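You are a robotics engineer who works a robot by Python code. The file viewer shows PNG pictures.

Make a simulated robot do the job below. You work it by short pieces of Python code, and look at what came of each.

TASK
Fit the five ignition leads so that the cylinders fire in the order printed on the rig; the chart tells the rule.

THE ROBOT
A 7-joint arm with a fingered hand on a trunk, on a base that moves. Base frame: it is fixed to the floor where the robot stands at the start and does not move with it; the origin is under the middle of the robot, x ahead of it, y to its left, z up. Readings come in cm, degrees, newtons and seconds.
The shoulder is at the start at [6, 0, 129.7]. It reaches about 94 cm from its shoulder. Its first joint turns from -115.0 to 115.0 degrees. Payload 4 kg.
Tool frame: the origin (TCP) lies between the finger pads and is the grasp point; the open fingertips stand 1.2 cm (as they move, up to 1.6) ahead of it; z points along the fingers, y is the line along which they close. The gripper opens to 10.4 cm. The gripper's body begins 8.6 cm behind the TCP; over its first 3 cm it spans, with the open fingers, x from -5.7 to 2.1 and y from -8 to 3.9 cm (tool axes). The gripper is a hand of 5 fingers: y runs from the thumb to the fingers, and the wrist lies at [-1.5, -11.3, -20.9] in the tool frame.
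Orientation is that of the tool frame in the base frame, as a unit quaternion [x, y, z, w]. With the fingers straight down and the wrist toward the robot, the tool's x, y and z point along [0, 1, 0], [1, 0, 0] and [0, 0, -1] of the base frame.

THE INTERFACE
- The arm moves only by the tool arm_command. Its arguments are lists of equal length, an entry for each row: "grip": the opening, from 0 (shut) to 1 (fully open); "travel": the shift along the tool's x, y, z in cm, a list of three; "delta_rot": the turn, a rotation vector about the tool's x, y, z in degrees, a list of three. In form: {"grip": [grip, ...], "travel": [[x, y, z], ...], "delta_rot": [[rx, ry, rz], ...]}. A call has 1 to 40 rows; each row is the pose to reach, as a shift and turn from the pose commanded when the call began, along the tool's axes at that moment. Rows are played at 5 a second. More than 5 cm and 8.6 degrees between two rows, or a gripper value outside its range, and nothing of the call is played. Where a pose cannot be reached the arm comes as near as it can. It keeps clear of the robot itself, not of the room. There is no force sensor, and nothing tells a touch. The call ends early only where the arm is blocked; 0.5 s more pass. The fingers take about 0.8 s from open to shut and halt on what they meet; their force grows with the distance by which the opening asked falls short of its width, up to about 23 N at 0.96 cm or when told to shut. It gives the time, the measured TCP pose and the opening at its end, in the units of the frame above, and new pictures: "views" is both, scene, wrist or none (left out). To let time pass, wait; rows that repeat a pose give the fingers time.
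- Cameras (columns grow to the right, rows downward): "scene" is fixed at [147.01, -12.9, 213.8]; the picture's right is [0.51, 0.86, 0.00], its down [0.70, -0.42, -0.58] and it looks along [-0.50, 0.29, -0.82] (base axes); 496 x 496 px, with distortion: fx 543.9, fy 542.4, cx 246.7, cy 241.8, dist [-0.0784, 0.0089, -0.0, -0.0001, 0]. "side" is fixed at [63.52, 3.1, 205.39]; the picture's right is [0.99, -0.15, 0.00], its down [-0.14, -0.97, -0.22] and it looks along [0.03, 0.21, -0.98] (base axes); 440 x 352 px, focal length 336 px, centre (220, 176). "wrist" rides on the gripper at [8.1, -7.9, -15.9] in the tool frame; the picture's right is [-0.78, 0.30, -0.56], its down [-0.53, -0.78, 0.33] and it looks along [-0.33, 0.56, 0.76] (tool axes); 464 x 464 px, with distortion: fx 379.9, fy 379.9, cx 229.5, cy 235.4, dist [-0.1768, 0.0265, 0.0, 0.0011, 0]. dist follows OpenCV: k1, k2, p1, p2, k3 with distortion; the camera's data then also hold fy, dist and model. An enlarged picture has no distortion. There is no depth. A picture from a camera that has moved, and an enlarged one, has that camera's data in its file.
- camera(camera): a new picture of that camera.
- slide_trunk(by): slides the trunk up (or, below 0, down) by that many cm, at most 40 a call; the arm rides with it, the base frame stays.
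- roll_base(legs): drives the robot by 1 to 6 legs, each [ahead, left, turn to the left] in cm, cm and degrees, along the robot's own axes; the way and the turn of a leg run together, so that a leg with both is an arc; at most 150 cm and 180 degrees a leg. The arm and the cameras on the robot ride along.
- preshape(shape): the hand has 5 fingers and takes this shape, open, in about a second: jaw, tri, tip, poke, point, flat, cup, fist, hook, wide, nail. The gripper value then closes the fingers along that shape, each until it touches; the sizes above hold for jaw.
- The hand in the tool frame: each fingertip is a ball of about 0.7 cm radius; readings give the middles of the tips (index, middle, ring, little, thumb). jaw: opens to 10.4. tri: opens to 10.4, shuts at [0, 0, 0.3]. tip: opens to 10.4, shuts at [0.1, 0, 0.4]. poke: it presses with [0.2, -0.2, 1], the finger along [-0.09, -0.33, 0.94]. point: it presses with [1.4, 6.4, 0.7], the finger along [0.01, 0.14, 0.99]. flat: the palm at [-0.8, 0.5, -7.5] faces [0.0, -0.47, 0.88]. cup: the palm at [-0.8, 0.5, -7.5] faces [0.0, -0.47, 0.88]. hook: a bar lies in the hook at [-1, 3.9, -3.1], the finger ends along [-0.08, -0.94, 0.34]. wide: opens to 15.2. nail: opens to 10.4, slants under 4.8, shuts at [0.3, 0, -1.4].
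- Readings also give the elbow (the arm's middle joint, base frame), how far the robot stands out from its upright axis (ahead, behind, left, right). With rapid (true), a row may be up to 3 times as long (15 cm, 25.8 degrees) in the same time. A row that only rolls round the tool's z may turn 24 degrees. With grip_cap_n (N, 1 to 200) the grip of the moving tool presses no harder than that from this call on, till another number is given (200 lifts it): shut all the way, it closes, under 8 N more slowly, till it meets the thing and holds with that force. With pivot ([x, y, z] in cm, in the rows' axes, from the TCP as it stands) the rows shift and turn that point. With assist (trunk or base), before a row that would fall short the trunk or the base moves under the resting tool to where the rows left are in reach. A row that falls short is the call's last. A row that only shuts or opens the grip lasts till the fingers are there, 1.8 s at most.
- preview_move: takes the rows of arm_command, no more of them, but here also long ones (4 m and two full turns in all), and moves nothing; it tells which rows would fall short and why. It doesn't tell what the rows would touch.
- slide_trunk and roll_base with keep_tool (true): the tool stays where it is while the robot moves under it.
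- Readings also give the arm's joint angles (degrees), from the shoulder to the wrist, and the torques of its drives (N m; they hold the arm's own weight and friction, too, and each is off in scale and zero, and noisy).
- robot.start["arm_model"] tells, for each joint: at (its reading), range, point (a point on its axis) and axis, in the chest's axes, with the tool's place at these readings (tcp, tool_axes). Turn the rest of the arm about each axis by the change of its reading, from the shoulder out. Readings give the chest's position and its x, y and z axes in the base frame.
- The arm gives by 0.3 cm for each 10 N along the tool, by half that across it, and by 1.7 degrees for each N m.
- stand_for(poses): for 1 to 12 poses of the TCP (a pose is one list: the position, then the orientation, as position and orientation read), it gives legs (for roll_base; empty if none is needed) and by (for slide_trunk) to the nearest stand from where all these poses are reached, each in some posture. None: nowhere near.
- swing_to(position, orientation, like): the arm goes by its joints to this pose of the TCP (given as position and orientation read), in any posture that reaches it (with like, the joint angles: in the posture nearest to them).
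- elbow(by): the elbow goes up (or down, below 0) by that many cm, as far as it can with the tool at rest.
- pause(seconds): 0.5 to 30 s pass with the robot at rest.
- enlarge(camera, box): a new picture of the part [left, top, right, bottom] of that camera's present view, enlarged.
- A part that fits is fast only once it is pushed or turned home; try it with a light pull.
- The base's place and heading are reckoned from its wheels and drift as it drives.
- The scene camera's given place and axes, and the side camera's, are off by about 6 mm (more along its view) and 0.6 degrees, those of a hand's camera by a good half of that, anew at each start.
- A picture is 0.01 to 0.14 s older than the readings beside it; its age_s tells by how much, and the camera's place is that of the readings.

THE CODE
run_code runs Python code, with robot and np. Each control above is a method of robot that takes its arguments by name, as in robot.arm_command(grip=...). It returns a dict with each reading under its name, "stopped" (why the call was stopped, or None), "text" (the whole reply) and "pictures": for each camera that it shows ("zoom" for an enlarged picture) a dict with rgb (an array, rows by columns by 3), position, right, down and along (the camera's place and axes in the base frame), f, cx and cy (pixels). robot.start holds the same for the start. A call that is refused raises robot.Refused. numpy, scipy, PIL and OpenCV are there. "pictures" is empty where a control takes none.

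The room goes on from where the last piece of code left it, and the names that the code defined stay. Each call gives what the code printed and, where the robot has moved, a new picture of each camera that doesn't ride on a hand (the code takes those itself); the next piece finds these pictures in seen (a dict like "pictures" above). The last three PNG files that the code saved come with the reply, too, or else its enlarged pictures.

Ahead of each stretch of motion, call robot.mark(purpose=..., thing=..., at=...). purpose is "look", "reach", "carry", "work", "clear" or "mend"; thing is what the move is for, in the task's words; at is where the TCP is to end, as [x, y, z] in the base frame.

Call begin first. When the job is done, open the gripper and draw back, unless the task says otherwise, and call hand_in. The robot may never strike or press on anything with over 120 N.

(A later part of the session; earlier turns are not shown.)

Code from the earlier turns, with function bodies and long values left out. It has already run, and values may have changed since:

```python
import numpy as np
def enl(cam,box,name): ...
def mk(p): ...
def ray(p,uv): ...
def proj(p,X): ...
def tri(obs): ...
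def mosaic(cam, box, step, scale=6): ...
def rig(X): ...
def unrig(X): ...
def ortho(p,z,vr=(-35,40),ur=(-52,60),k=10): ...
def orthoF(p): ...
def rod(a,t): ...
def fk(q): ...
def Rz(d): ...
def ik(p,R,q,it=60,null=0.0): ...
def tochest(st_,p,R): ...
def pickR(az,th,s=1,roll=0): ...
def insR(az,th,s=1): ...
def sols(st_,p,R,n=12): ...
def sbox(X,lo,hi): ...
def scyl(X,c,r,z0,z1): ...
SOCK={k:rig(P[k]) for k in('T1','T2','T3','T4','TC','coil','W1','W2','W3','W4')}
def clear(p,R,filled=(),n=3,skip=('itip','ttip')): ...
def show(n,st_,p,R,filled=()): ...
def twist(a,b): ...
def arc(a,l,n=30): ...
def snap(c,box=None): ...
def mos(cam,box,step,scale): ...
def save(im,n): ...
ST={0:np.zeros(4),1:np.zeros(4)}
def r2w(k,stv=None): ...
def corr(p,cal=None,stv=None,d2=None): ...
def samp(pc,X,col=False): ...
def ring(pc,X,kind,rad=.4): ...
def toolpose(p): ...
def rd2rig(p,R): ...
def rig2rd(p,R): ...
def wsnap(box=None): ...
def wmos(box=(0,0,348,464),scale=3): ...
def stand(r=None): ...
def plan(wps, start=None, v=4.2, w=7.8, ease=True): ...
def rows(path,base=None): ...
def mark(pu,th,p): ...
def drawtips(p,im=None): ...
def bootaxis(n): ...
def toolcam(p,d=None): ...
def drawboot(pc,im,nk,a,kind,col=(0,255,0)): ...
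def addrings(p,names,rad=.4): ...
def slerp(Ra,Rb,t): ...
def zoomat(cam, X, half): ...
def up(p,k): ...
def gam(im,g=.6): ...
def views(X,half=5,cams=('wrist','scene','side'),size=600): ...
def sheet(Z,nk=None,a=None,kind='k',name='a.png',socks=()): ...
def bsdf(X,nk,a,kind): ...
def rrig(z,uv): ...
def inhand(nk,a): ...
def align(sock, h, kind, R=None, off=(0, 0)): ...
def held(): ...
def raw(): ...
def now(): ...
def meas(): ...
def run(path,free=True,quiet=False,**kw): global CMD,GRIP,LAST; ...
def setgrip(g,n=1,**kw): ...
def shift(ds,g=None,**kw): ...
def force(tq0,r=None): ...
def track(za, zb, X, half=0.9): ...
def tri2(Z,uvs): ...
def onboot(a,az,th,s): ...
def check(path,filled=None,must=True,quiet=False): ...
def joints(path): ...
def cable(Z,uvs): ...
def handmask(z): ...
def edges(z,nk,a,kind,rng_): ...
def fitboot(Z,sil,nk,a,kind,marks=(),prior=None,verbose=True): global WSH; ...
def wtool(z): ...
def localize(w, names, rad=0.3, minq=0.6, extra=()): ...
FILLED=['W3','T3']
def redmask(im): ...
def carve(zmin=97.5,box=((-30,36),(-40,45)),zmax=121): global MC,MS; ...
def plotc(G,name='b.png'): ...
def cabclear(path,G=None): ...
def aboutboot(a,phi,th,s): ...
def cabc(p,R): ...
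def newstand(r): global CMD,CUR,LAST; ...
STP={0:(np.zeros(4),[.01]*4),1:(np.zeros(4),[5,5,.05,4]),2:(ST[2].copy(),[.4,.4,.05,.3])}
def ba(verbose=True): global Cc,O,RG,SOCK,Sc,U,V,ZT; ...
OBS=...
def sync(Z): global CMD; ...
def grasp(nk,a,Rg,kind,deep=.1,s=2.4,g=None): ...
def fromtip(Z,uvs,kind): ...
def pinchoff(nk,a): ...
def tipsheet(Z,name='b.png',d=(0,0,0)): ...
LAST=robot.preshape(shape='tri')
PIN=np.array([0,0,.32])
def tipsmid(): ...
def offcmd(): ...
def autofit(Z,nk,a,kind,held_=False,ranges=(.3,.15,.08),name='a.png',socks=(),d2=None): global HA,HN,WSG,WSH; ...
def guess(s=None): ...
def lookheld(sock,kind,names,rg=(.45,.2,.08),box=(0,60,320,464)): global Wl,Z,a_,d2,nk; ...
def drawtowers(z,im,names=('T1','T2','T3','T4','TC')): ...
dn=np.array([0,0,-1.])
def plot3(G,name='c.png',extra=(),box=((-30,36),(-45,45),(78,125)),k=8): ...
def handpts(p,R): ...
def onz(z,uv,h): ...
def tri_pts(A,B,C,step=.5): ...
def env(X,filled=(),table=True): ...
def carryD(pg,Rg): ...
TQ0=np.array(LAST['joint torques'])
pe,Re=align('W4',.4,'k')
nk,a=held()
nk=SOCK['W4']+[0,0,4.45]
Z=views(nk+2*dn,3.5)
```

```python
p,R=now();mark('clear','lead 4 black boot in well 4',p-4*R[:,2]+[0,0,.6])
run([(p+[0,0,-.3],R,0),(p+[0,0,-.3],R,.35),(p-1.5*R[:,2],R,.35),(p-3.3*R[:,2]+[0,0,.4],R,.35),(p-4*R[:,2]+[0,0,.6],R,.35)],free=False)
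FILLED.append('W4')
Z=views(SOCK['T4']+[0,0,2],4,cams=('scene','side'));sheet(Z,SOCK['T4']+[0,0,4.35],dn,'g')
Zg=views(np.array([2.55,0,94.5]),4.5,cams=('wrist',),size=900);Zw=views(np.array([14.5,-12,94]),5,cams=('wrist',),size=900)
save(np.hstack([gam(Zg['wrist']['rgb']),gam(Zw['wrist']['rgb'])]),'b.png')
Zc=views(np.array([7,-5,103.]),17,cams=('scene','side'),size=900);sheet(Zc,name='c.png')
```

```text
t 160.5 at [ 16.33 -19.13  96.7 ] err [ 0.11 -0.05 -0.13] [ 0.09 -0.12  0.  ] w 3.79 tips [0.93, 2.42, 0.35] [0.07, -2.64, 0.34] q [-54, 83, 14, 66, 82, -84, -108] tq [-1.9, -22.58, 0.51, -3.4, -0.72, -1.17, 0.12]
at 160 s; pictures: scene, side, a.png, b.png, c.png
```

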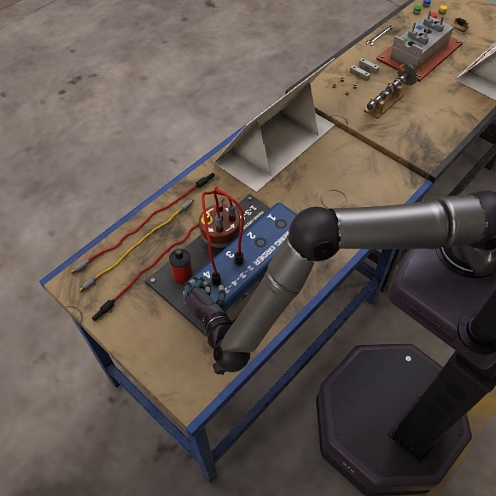

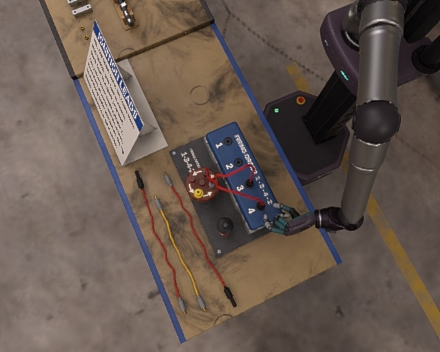

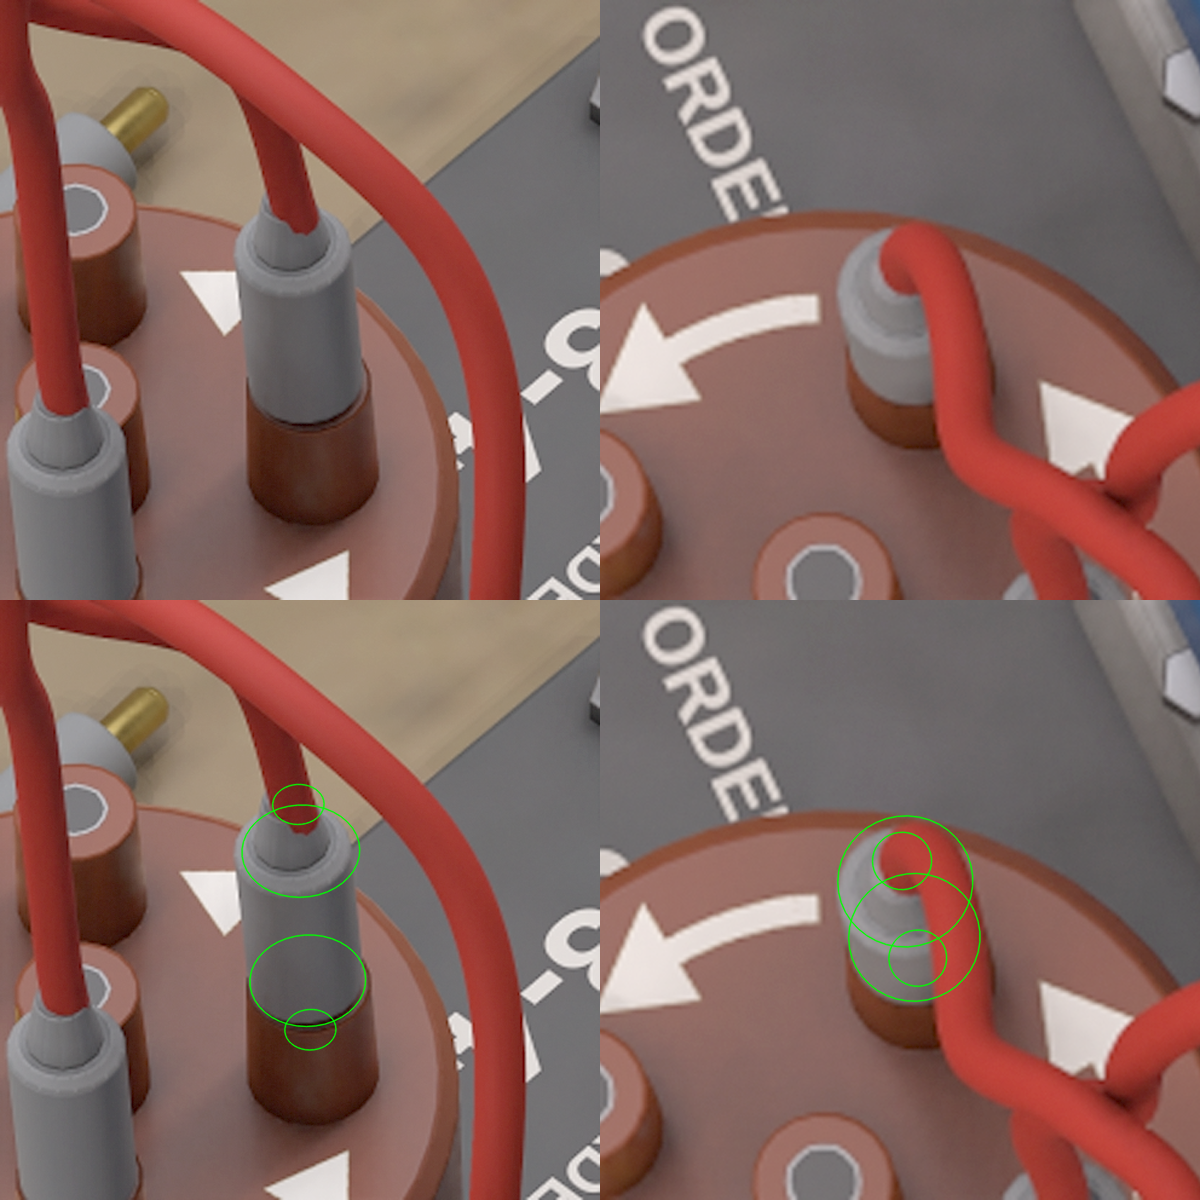

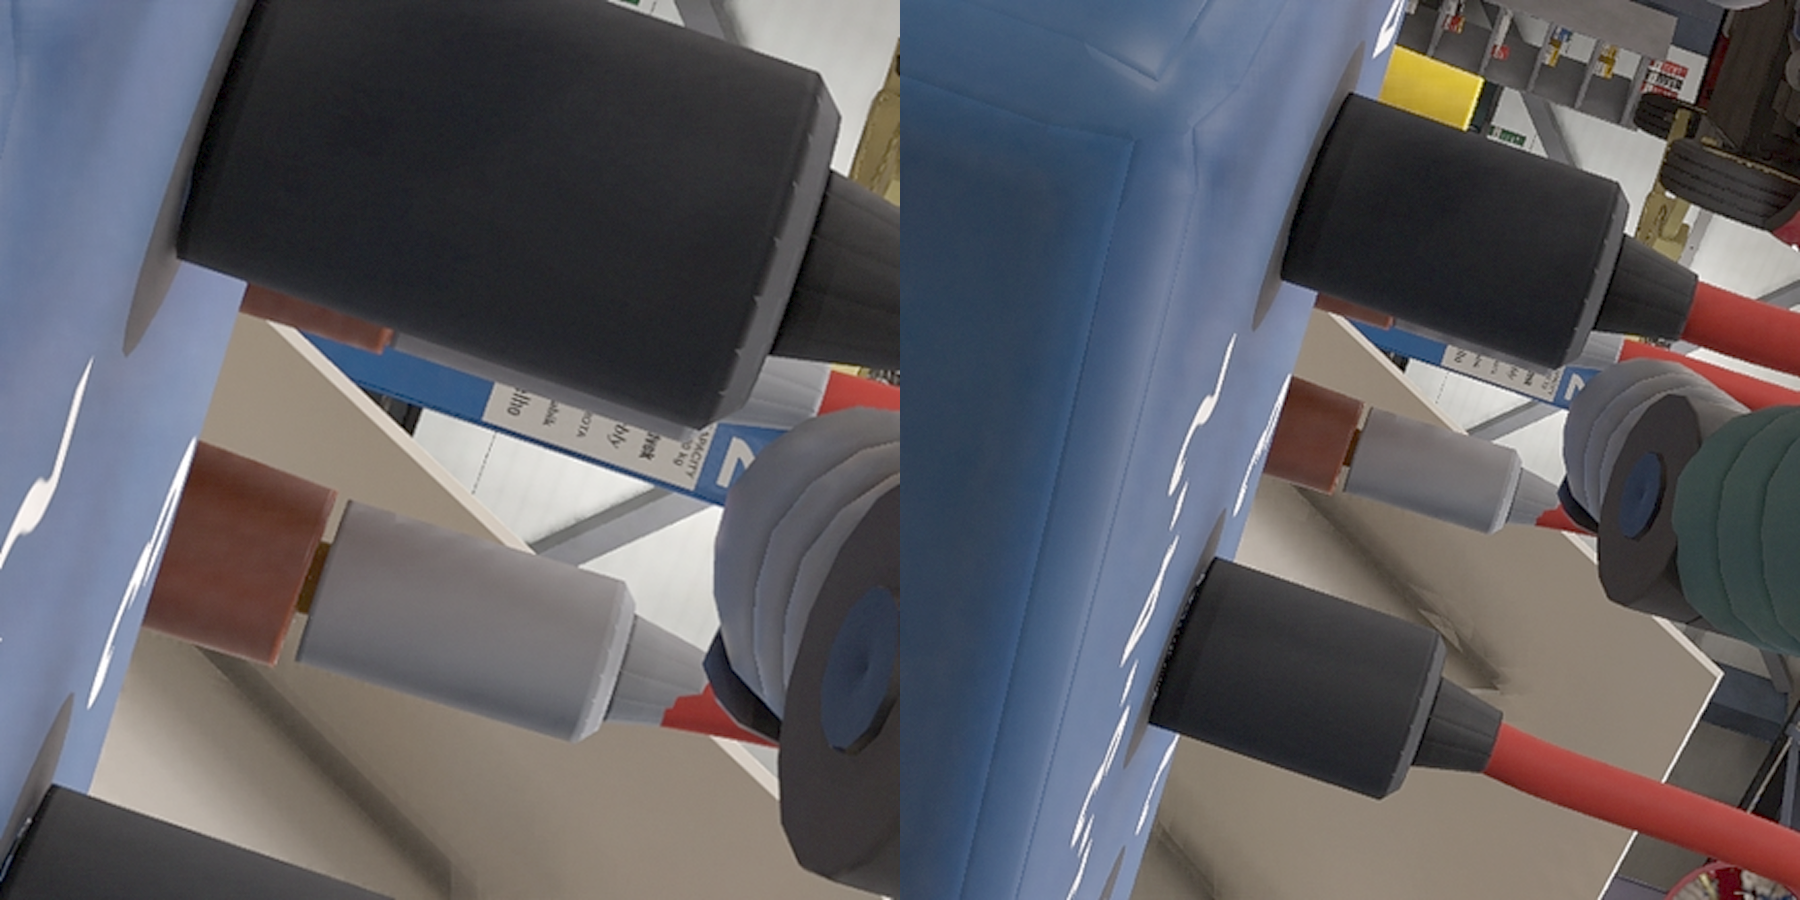

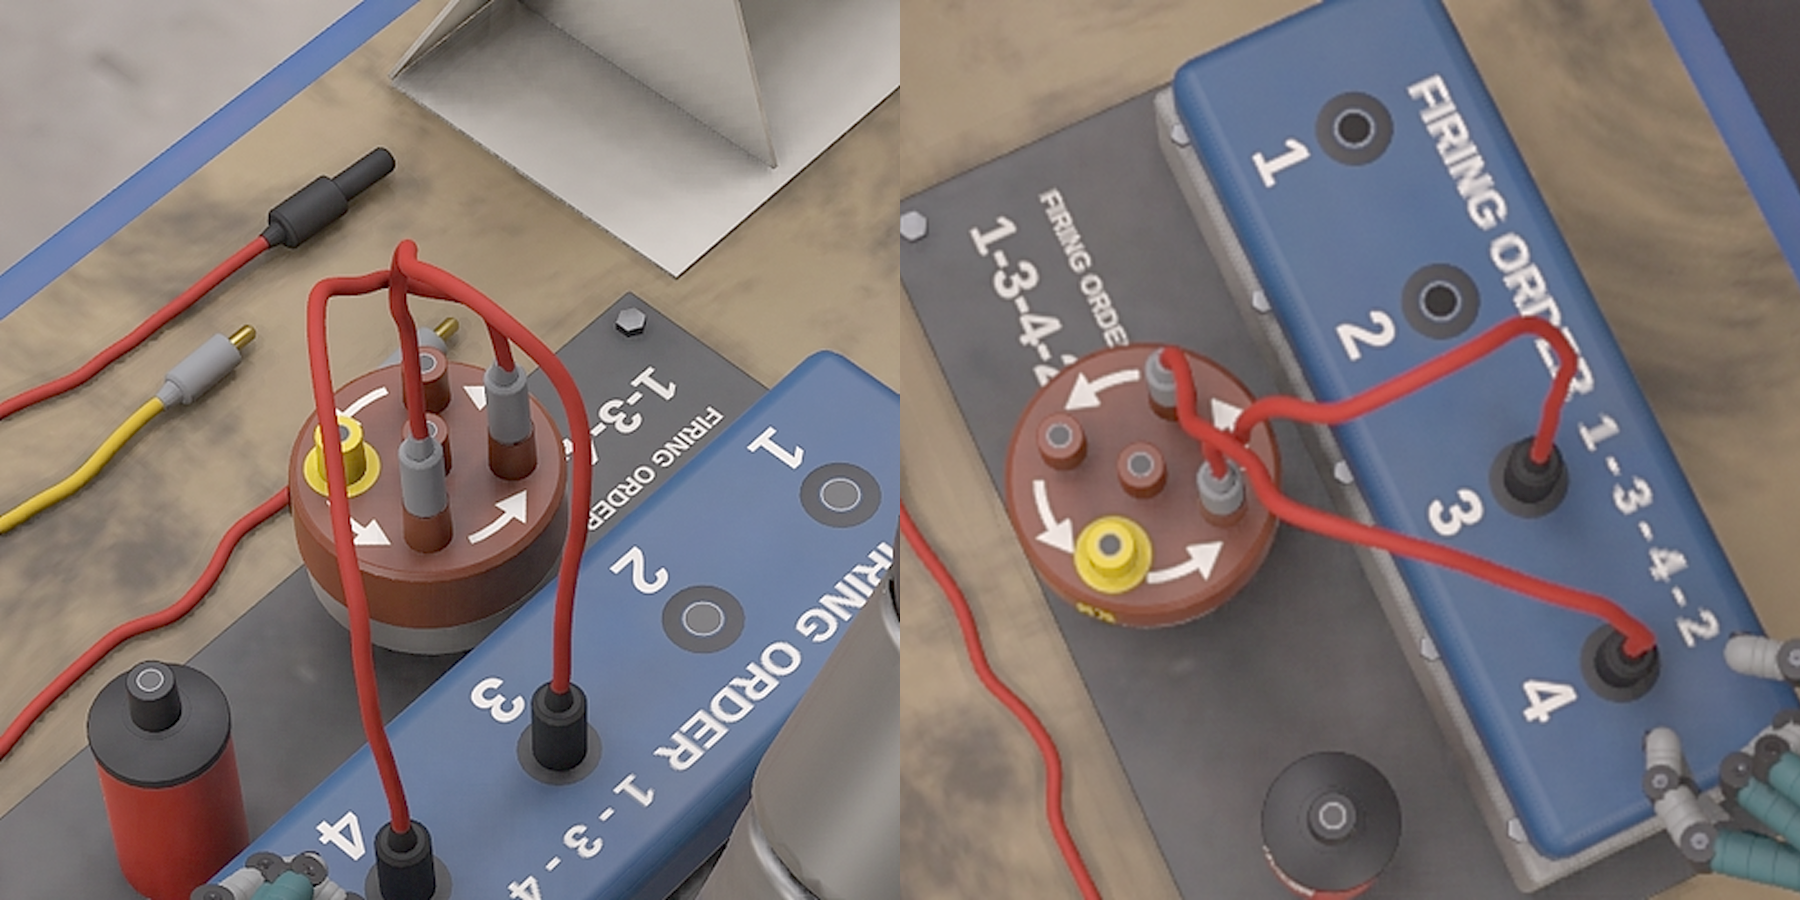

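```python
G=carve(zmin=97.5,zmax=119);CAB=G[~((G[:,0]<-5)&(G[:,1]<4))];plot3(CAB)
nk,a=autofit(views(SOCK['T4']+[0,0,2],4),SOCK['T4']+[0,0,4.5],dn,'g',ranges=(.15,.08))
Rg=insR(219,20);pg=SOCK['T4']+[0,0,4.55-2.4]-Rg@PIN;hz=Rz(219)@[1,0,0]
p,R=now()
wps=[(np.array([21,-16,100.]),insR(125,22),.35),(np.array([22.5,-5,104.]),insR(148,26),.35),(np.array([18,5,103.5]),insR(183,28),.34),(pg-8*hz+[0,0,2.5],insR(213,22),.33),(pg-3.3*hz+[0,0,.3],Rg,.31,3)]
path=plan(wps);check(path,must=False);cabclear(path);print(joints(path).round().astype(int))
for p_,R_,g in path+[(pg,Rg,0)]:print(p_.round(1),(p_+R_@[-1.5,-11.3,-20.9]).round(0),clear(p_,R_,FILLED,2,skip=()))
```

```text
{'wrist': (49, 0.1), 'scene': (37, 0.12), 'side': (14, 0.18)} neck [ 2.47  2.4  97.93] tip [ 2.57  2.54 91.94] axis [ 0.016  0.024 -1.   ] wshift [-0.   -0.28  0.01]
17 rows; clearance [(2.4, 'cover', 'iDIP', 16), (2.7, 'cover', 'iDIP', 15)] | every row is in reach
cable: 3.1itip 4.2itip 5.2mD 6.9itip 6.1itip 6.1mD 6.5mD 7.1mD 7.7mD 7.9mD 7.9itip 7.6itip 7.5itip 7.5itip 5.4ttip 4.0ttip 3.4ttip
[[ -54   79   14   74   80  -83 -105    0]
 [ -54   72   14   88   77  -81 -100    0]
 [ -53   65   13  102   70  -78  -93    0]
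 [ -51   60   10  115   59  -75  -85    0]
 [ -48   57    6  126   45  -75  -76    0]
 [ -44   57    1  132   29  -77  -70    0]
 [ -39   58   -6  136   11  -81  -65    0]
 [ -34   59  -14  136   -7  -84  -62    0]
 [ -29   61  -21  134  -24  -87  -60    0]
 [ -26   62  -27  129  -38  -89  -58    0]
 [ -22   66  -31  123  -48  -93  -57    0]
 [ -19   70  -33  114  -55  -96  -56    0]
 [ -16   75  -34  103  -61  -99  -55    0]
 [ -13   80  -35   91  -65 -100  -53    0]
 [ -12   84  -35   83  -66 -100  -51    0]
 [ -12   85  -34   79  -66  -99  -50    0]
 [ -12   86  -34   77  -66  -99  -49    0]]
[ 17.9 -18.4  97.8] [ 37. -30. 106.] [(2.3, 'W4', 'itip'), (3.8, 'cover', 'itip')]
[ 20.8 -16.4  99.7] [ 41. -26. 109.] [(3.9, 'W4', 'itip'), (5.7, 'cover', 'itip')]
[ 21.7 -13.3 101.5] [ 42. -20. 111.] [(4.9, 'W4', 'itip'), (7.4, 'cover', 'itip')]
[ 22.2  -9.6 103. ] [ 43. -13. 113.] [(6.8, 'W3', 'itip'), (7.1, 'W4', 'iDIP')]
[ 22.5  -5.9 103.9] [ 44.  -7. 114.] [(6.7, 'W3', 'itip'), (9.8, 'W4', 'iDIP')]
[ 22.3  -3.1 104. ] [ 44.  -1. 115.] [(7.2, 'W3', 'itip'), (10.0, 'cover', 'itip')]
[ 21.7  -0.5 103.9] [ 42.   4. 115.] [(7.9, 'W3', 'itip'), (9.9, 'cover', 'itip')]
[ 20.6   1.8 103.8] [ 40.   9. 115.] [(8.7, 'W3', 'itip'), (9.7, 'cover', 'itip')]
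[ 19.3   3.7 103.7] [ 38.  14. 115.] [(9.6, 'W3', 'itip'), (9.6, 'cover', 'itip')]
[ 17.9   5.  103.5] [ 35.  17. 115.] [(9.4, 'cover', 'itip'), (10.3, 'W3', 'itip')]
[ 16.2   6.  102.8] [ 32.  21. 113.] [(8.8, 'cover', 'itip'), (10.7, 'W3', 'iDIP')]
[ 14.1   6.9 101.5] [ 28.  23. 112.] [(7.5, 'cover', 'itip'), (11.1, 'T4', 'ttip')]
[11.6  7.5 99.9] [ 24.  26. 110.] [(5.9, 'cover', 'itip'), (9.1, 'T4', 'itip')]
[ 9.1  7.8 98.3] [ 19.  27. 108.] [(4.2, 'cover', 'itip'), (6.8, 'T4', 'itip')]
[ 6.9  6.4 97. ] [ 15.  27. 106.] [(3.0, 'cover', 'itip'), (4.3, 'T4', 'itip')]
[ 5.8  5.3 96.4] [ 14.  26. 105.] [(2.6, 'cover', 'itip'), (2.8, 'T4', 'ttip')]
[ 5.3  4.8 96.1] [ 13.  26. 105.] [(2.2, 'T4', 'ttip'), (2.4, 'cover', 'iDIP')]
[ 2.8  2.7 95.8] [ 11.  24. 104.] [(0.3, 'T4', 'ttip'), (2.4, 'T3', 'itip')]
at 160 s; pictures: scene, side, c.png, a.png
```

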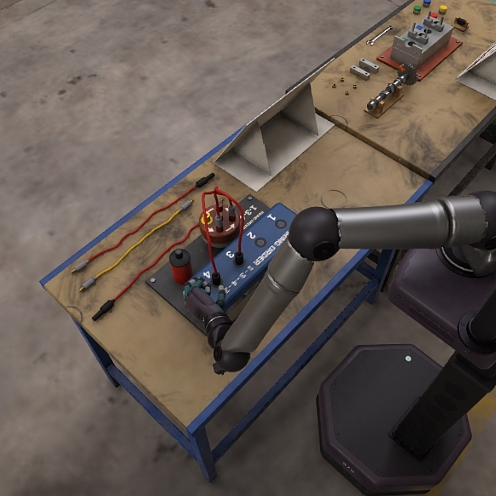

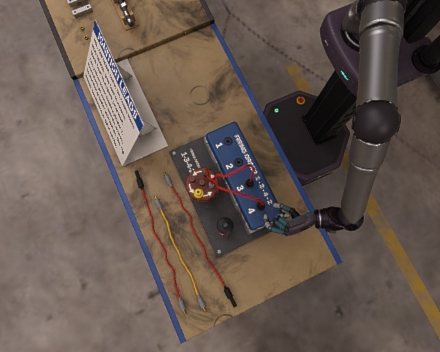

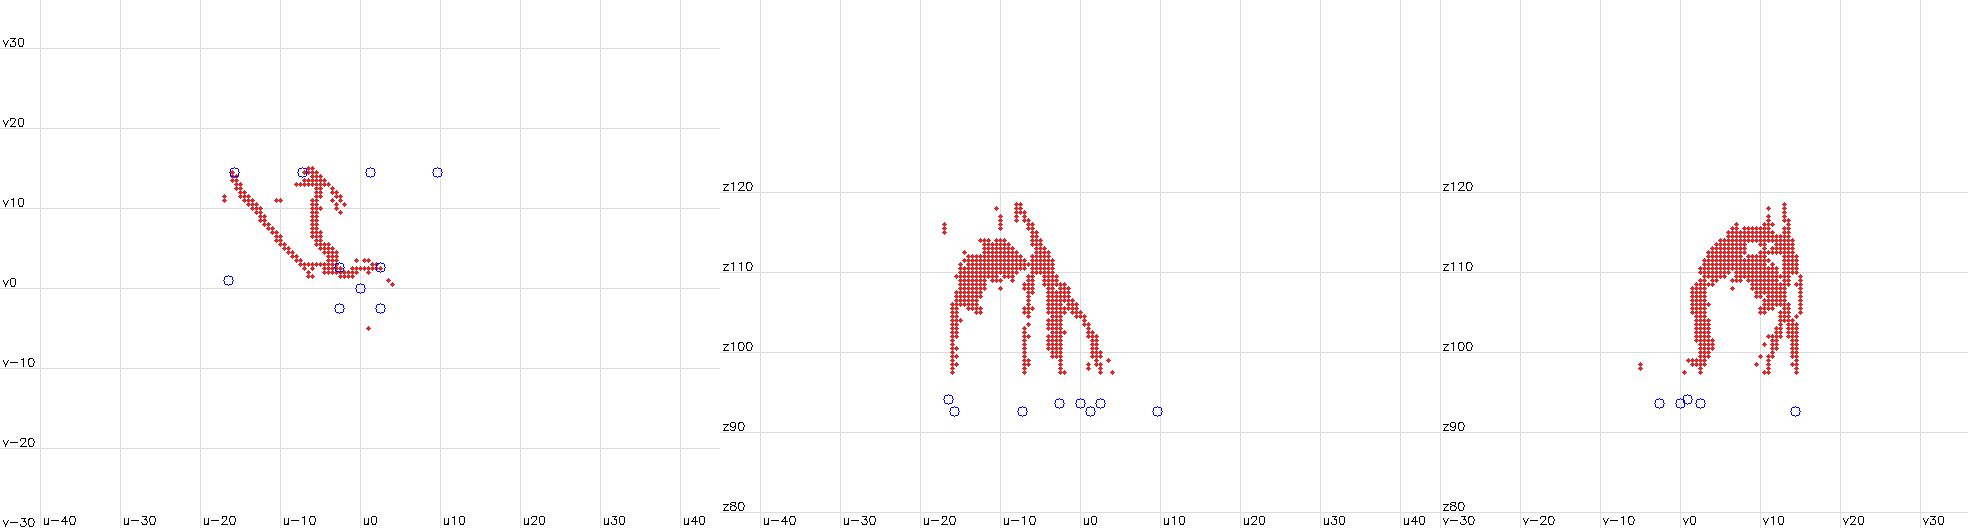

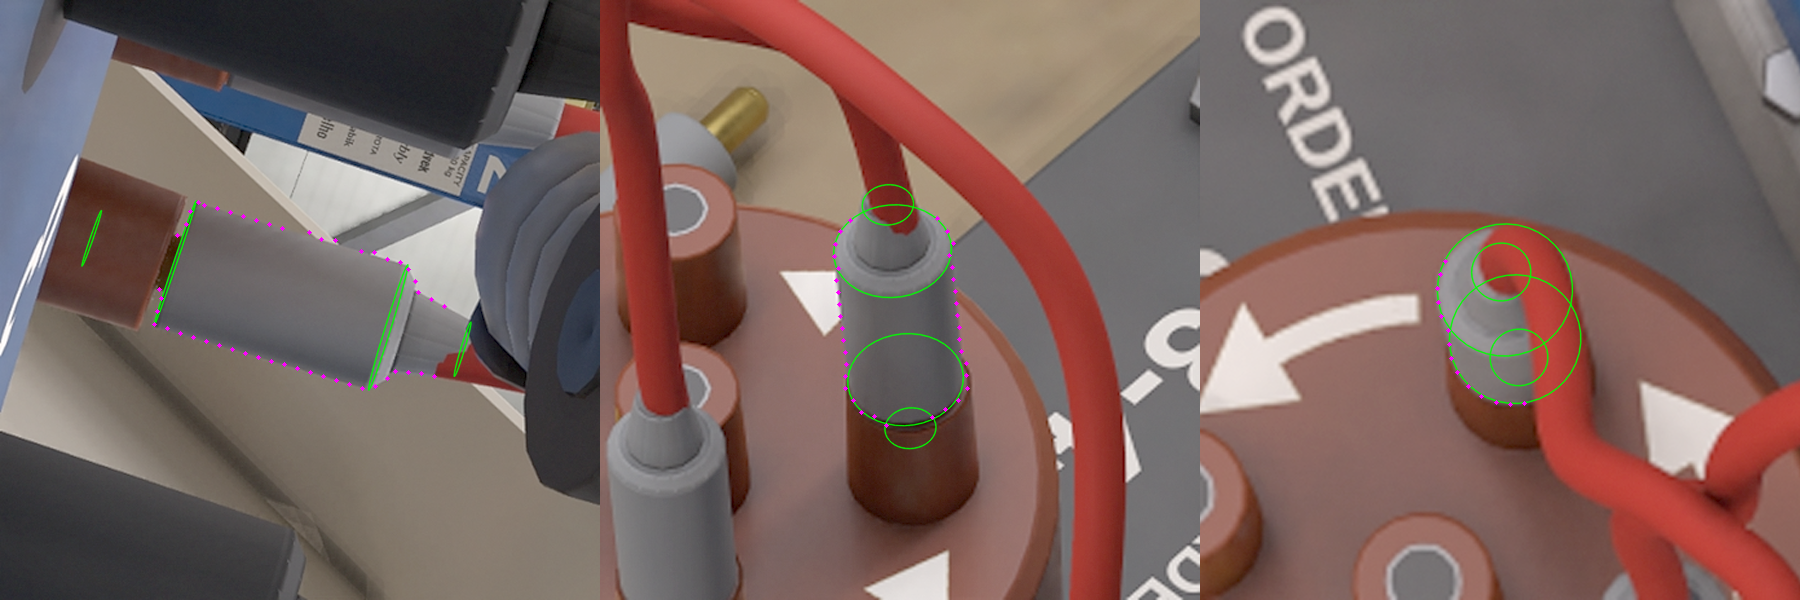

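```python
check(path);mark('mend','grey boot of lead 4, not quite flush in tower 4',pg);run(path)
Z=views(SOCK['T4']+[0,0,2],4);nk,a=autofit(Z,nk,a,'g',ranges=(.2,.15,.08),socks=('T4',))
```

```text
17 rows; clearance [(2.4, 'cover', 'iDIP', 16), (2.7, 'cover', 'iDIP', 15)] | every row is in reach
t 164.3 at [ 5.44  4.79 96.12] err [ 0.09 -0.02  0.04] [-0.06  0.06 -0.11] w 3.13 tips [0.85, 2.32, 0.42] [0.03, -2.54, 0.32] q [-11, 84, -32, 78, -68, -98, -50] tq [-0.94, -20.49, -2.84, -1.99, 0.57, -1.07, 0.18]
{'wrist': (35, 0.05), 'scene': (36, 0.12), 'side': (14, 0.15)} neck [ 2.49  2.41 97.96] tip [ 2.56  2.51 91.96] axis [ 0.012  0.017 -1.   ] wshift [-0.11  0.02 -0.05]
tip - T4 [ 0.01 -0.03 -1.56]
at 164 s; pictures: scene, side, a.png
```

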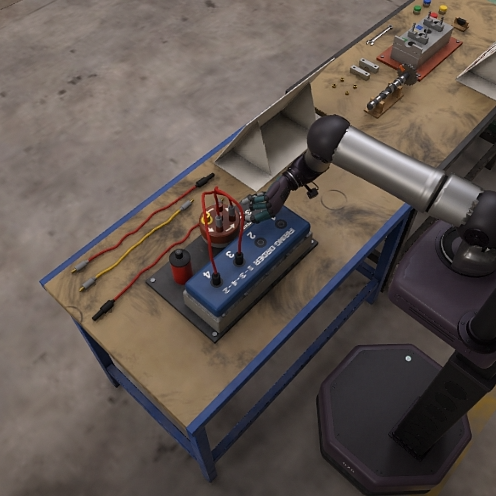

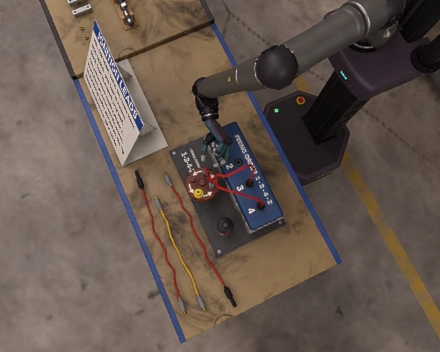

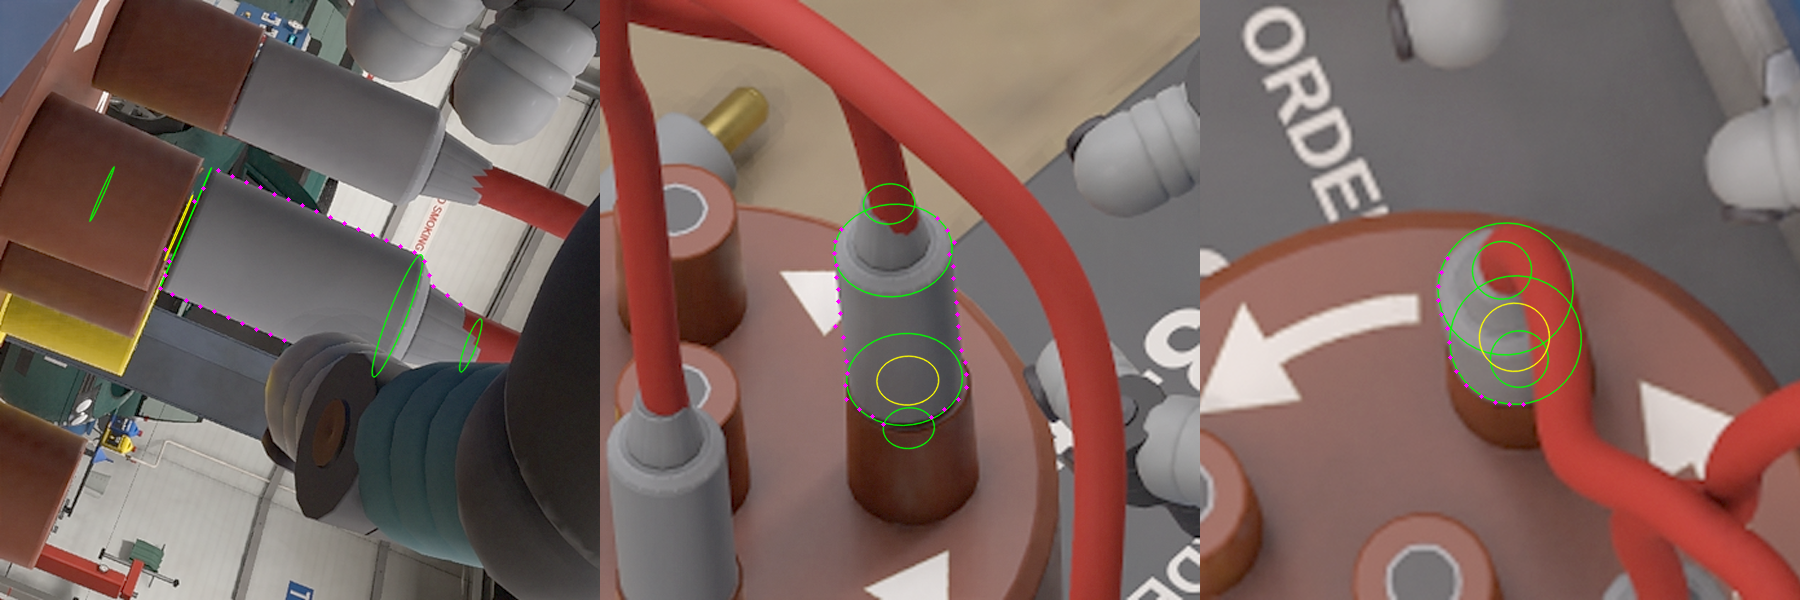

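```python
pg=nk+2.4*a-Rg@PIN-.5*WSH-.03*hz
run(plan([(pg-1.5*hz,Rg,.3,2),(pg,Rg,.28,.9)])+[(pg,Rg,0)],free=False);TQ0=np.array(LAST['joint torques'])
def gapshot(k='T4',half=1.8):
    return gam(views(SOCK[k]+[0,0,.6],half,cams=('wrist',))['wrist']['rgb'])
ims=[gapshot()]
shift([[0,0,-.5],[0,0,-1.0],[0,0,-1.3]]);print(force(TQ0));ims.append(gapshot())
save(np.hstack(ims),'a.png');print(LAST['fingertips'])
```

```text
t 167.3 at [ 2.85  2.62 95.72] err [ 0.02 -0.03  0.02] [-0.14  0.16 -0.19] w 0.91 tips [0.99, 1.16, 0.44] [0.04, -1.34, 0.24] q [-12, 86, -30, 72, -66, -94, -46] tq [-1.31, -21.18, -3.16, -1.64, 0.34, -0.95, 0.11]
t 168.4 at [ 2.84  2.49 95.35] err [ 0.01 -0.15  0.96] [-0.94  0.53 -0.06] w 0.91 tips [1.02, 1.09, 0.35] [-0.16, -1.38, 0.26] q [-11, 87, -30, 71, -66, -94, -46] tq [0.6, -8.74, -3.64, 1.65, -1.63, 3.74, 0.62]
[ 4.4 -1.1 22.3]
[[1.02, 1.09, 0.35], [-0.95, 1.18, 0.32], [-2.54, -0.47, -6.51], [-3.73, -0.6, -7.06], [-0.16, -1.38, 0.26]]
at 168 s; pictures: scene, side, a.png
```

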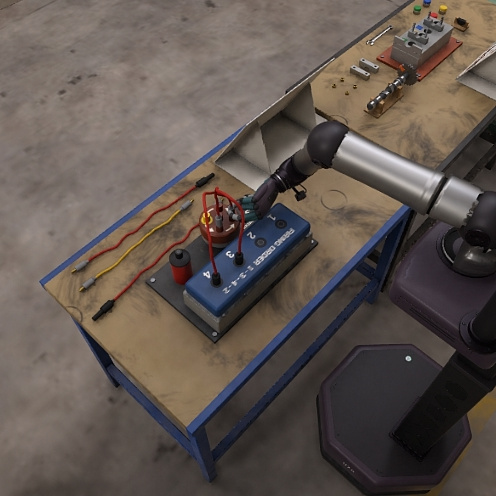

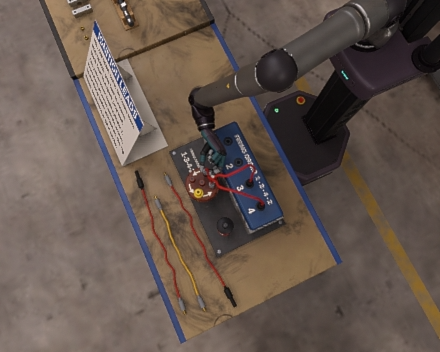

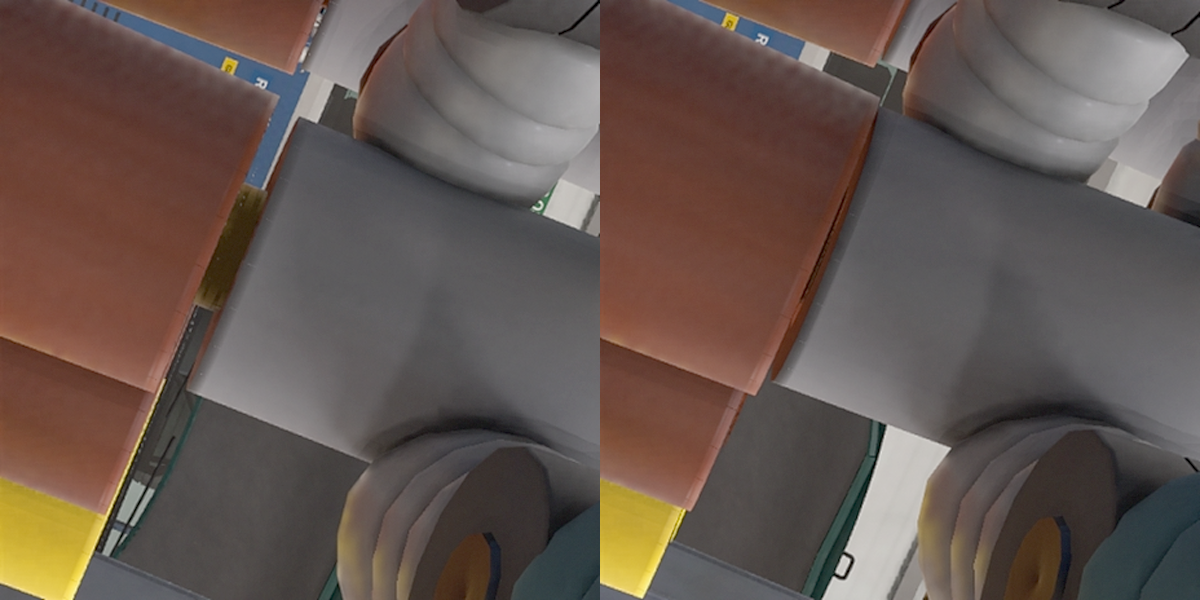

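```python
shift([[0,0,.6],[0,0,1.35]]);print(force(TQ0));ims=[gapshot()]
save(np.hstack(ims),'a.png');print(LAST['fingertips'])
```

```text
t 169.9 at [ 2.89  2.56 95.58] err [ 0.06 -0.08 -0.16] [-0.1   0.05 -0.16] w 0.86 tips [0.98, 1.14, 0.41] [-0.01, -1.43, 0.29] q [-12, 86, -30, 72, -67, -94, -46] tq [-0.79, -25.56, -2.93, -2.37, 1.14, -2.34, -0.15]
[-1.  -1.  -7.7]
[[0.98, 1.14, 0.41], [-0.92, 1.21, 0.43], [-2.54, -0.47, -6.51], [-3.73, -0.6, -7.06], [-0.01, -1.43, 0.29]]
at 170 s; pictures: scene, side, a.png
```

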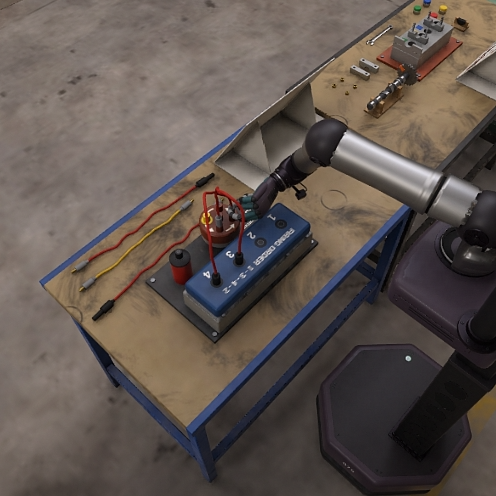

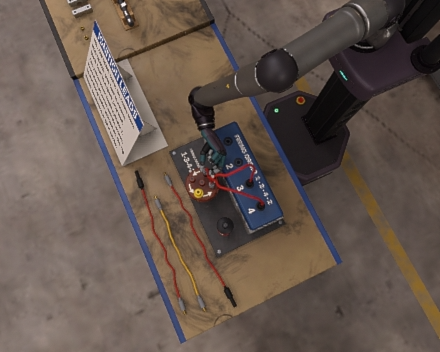

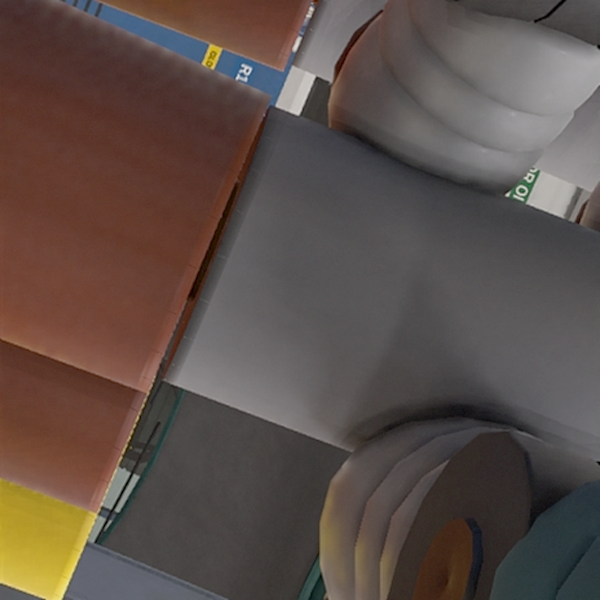

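```python
p,R=now();mark('clear','lead 4 grey boot in tower 4',p-4*hz+[0,0,.5])
run([(p+[.05,.05,-.4],R,0),(p+[.05,.05,-.4],R,.3),(p-1.6*hz,R,.31),(p-3.3*hz+[0,0,.3],R,.32),(p-4*hz+[0,0,.5],R,.32)],free=False)
save(np.hstack([gapshot('T4'),gapshot('T3'),gam(views(SOCK['T4']+[0,0,2],4,cams=('scene',))['scene']['rgb'])]),'a.png')
print(ST,STP,len(OBS))
```

```text
t 172.4 at [ 5.97  5.11 96.22] err [ 0.03 -0.05 -0.02] [-0.06  0.11 -0.14] w 3.36 tips [0.74, 2.42, 0.43] [-0.02, -2.36, 0.33] q [-11, 84, -32, 79, -68, -98, -51] tq [-1.94, -20.48, -2.79, -1.64, 0.6, -1.03, 0.1]
{0: array([-0.00017801,  0.00015805, -0.00022496,  0.00019774]), 1: array([ 0.85093013, -2.30378741,  0.01259754, -0.83565045]), 2: array([ 1.31935219, -2.29158657, -0.0023528 , -0.84442753])} {0: (array([0., 0., 0., 0.]), [0.01, 0.01, 0.01, 0.01]), 1: (array([0., 0., 0., 0.]), [5, 5, 0.05, 4]), 2: (array([ 1.16535207, -2.23134533,  0.00570721, -0.87085005]), [0.4, 0.4, 0.05, 0.3])} 117
at 172 s; pictures: scene, side, a.png
```

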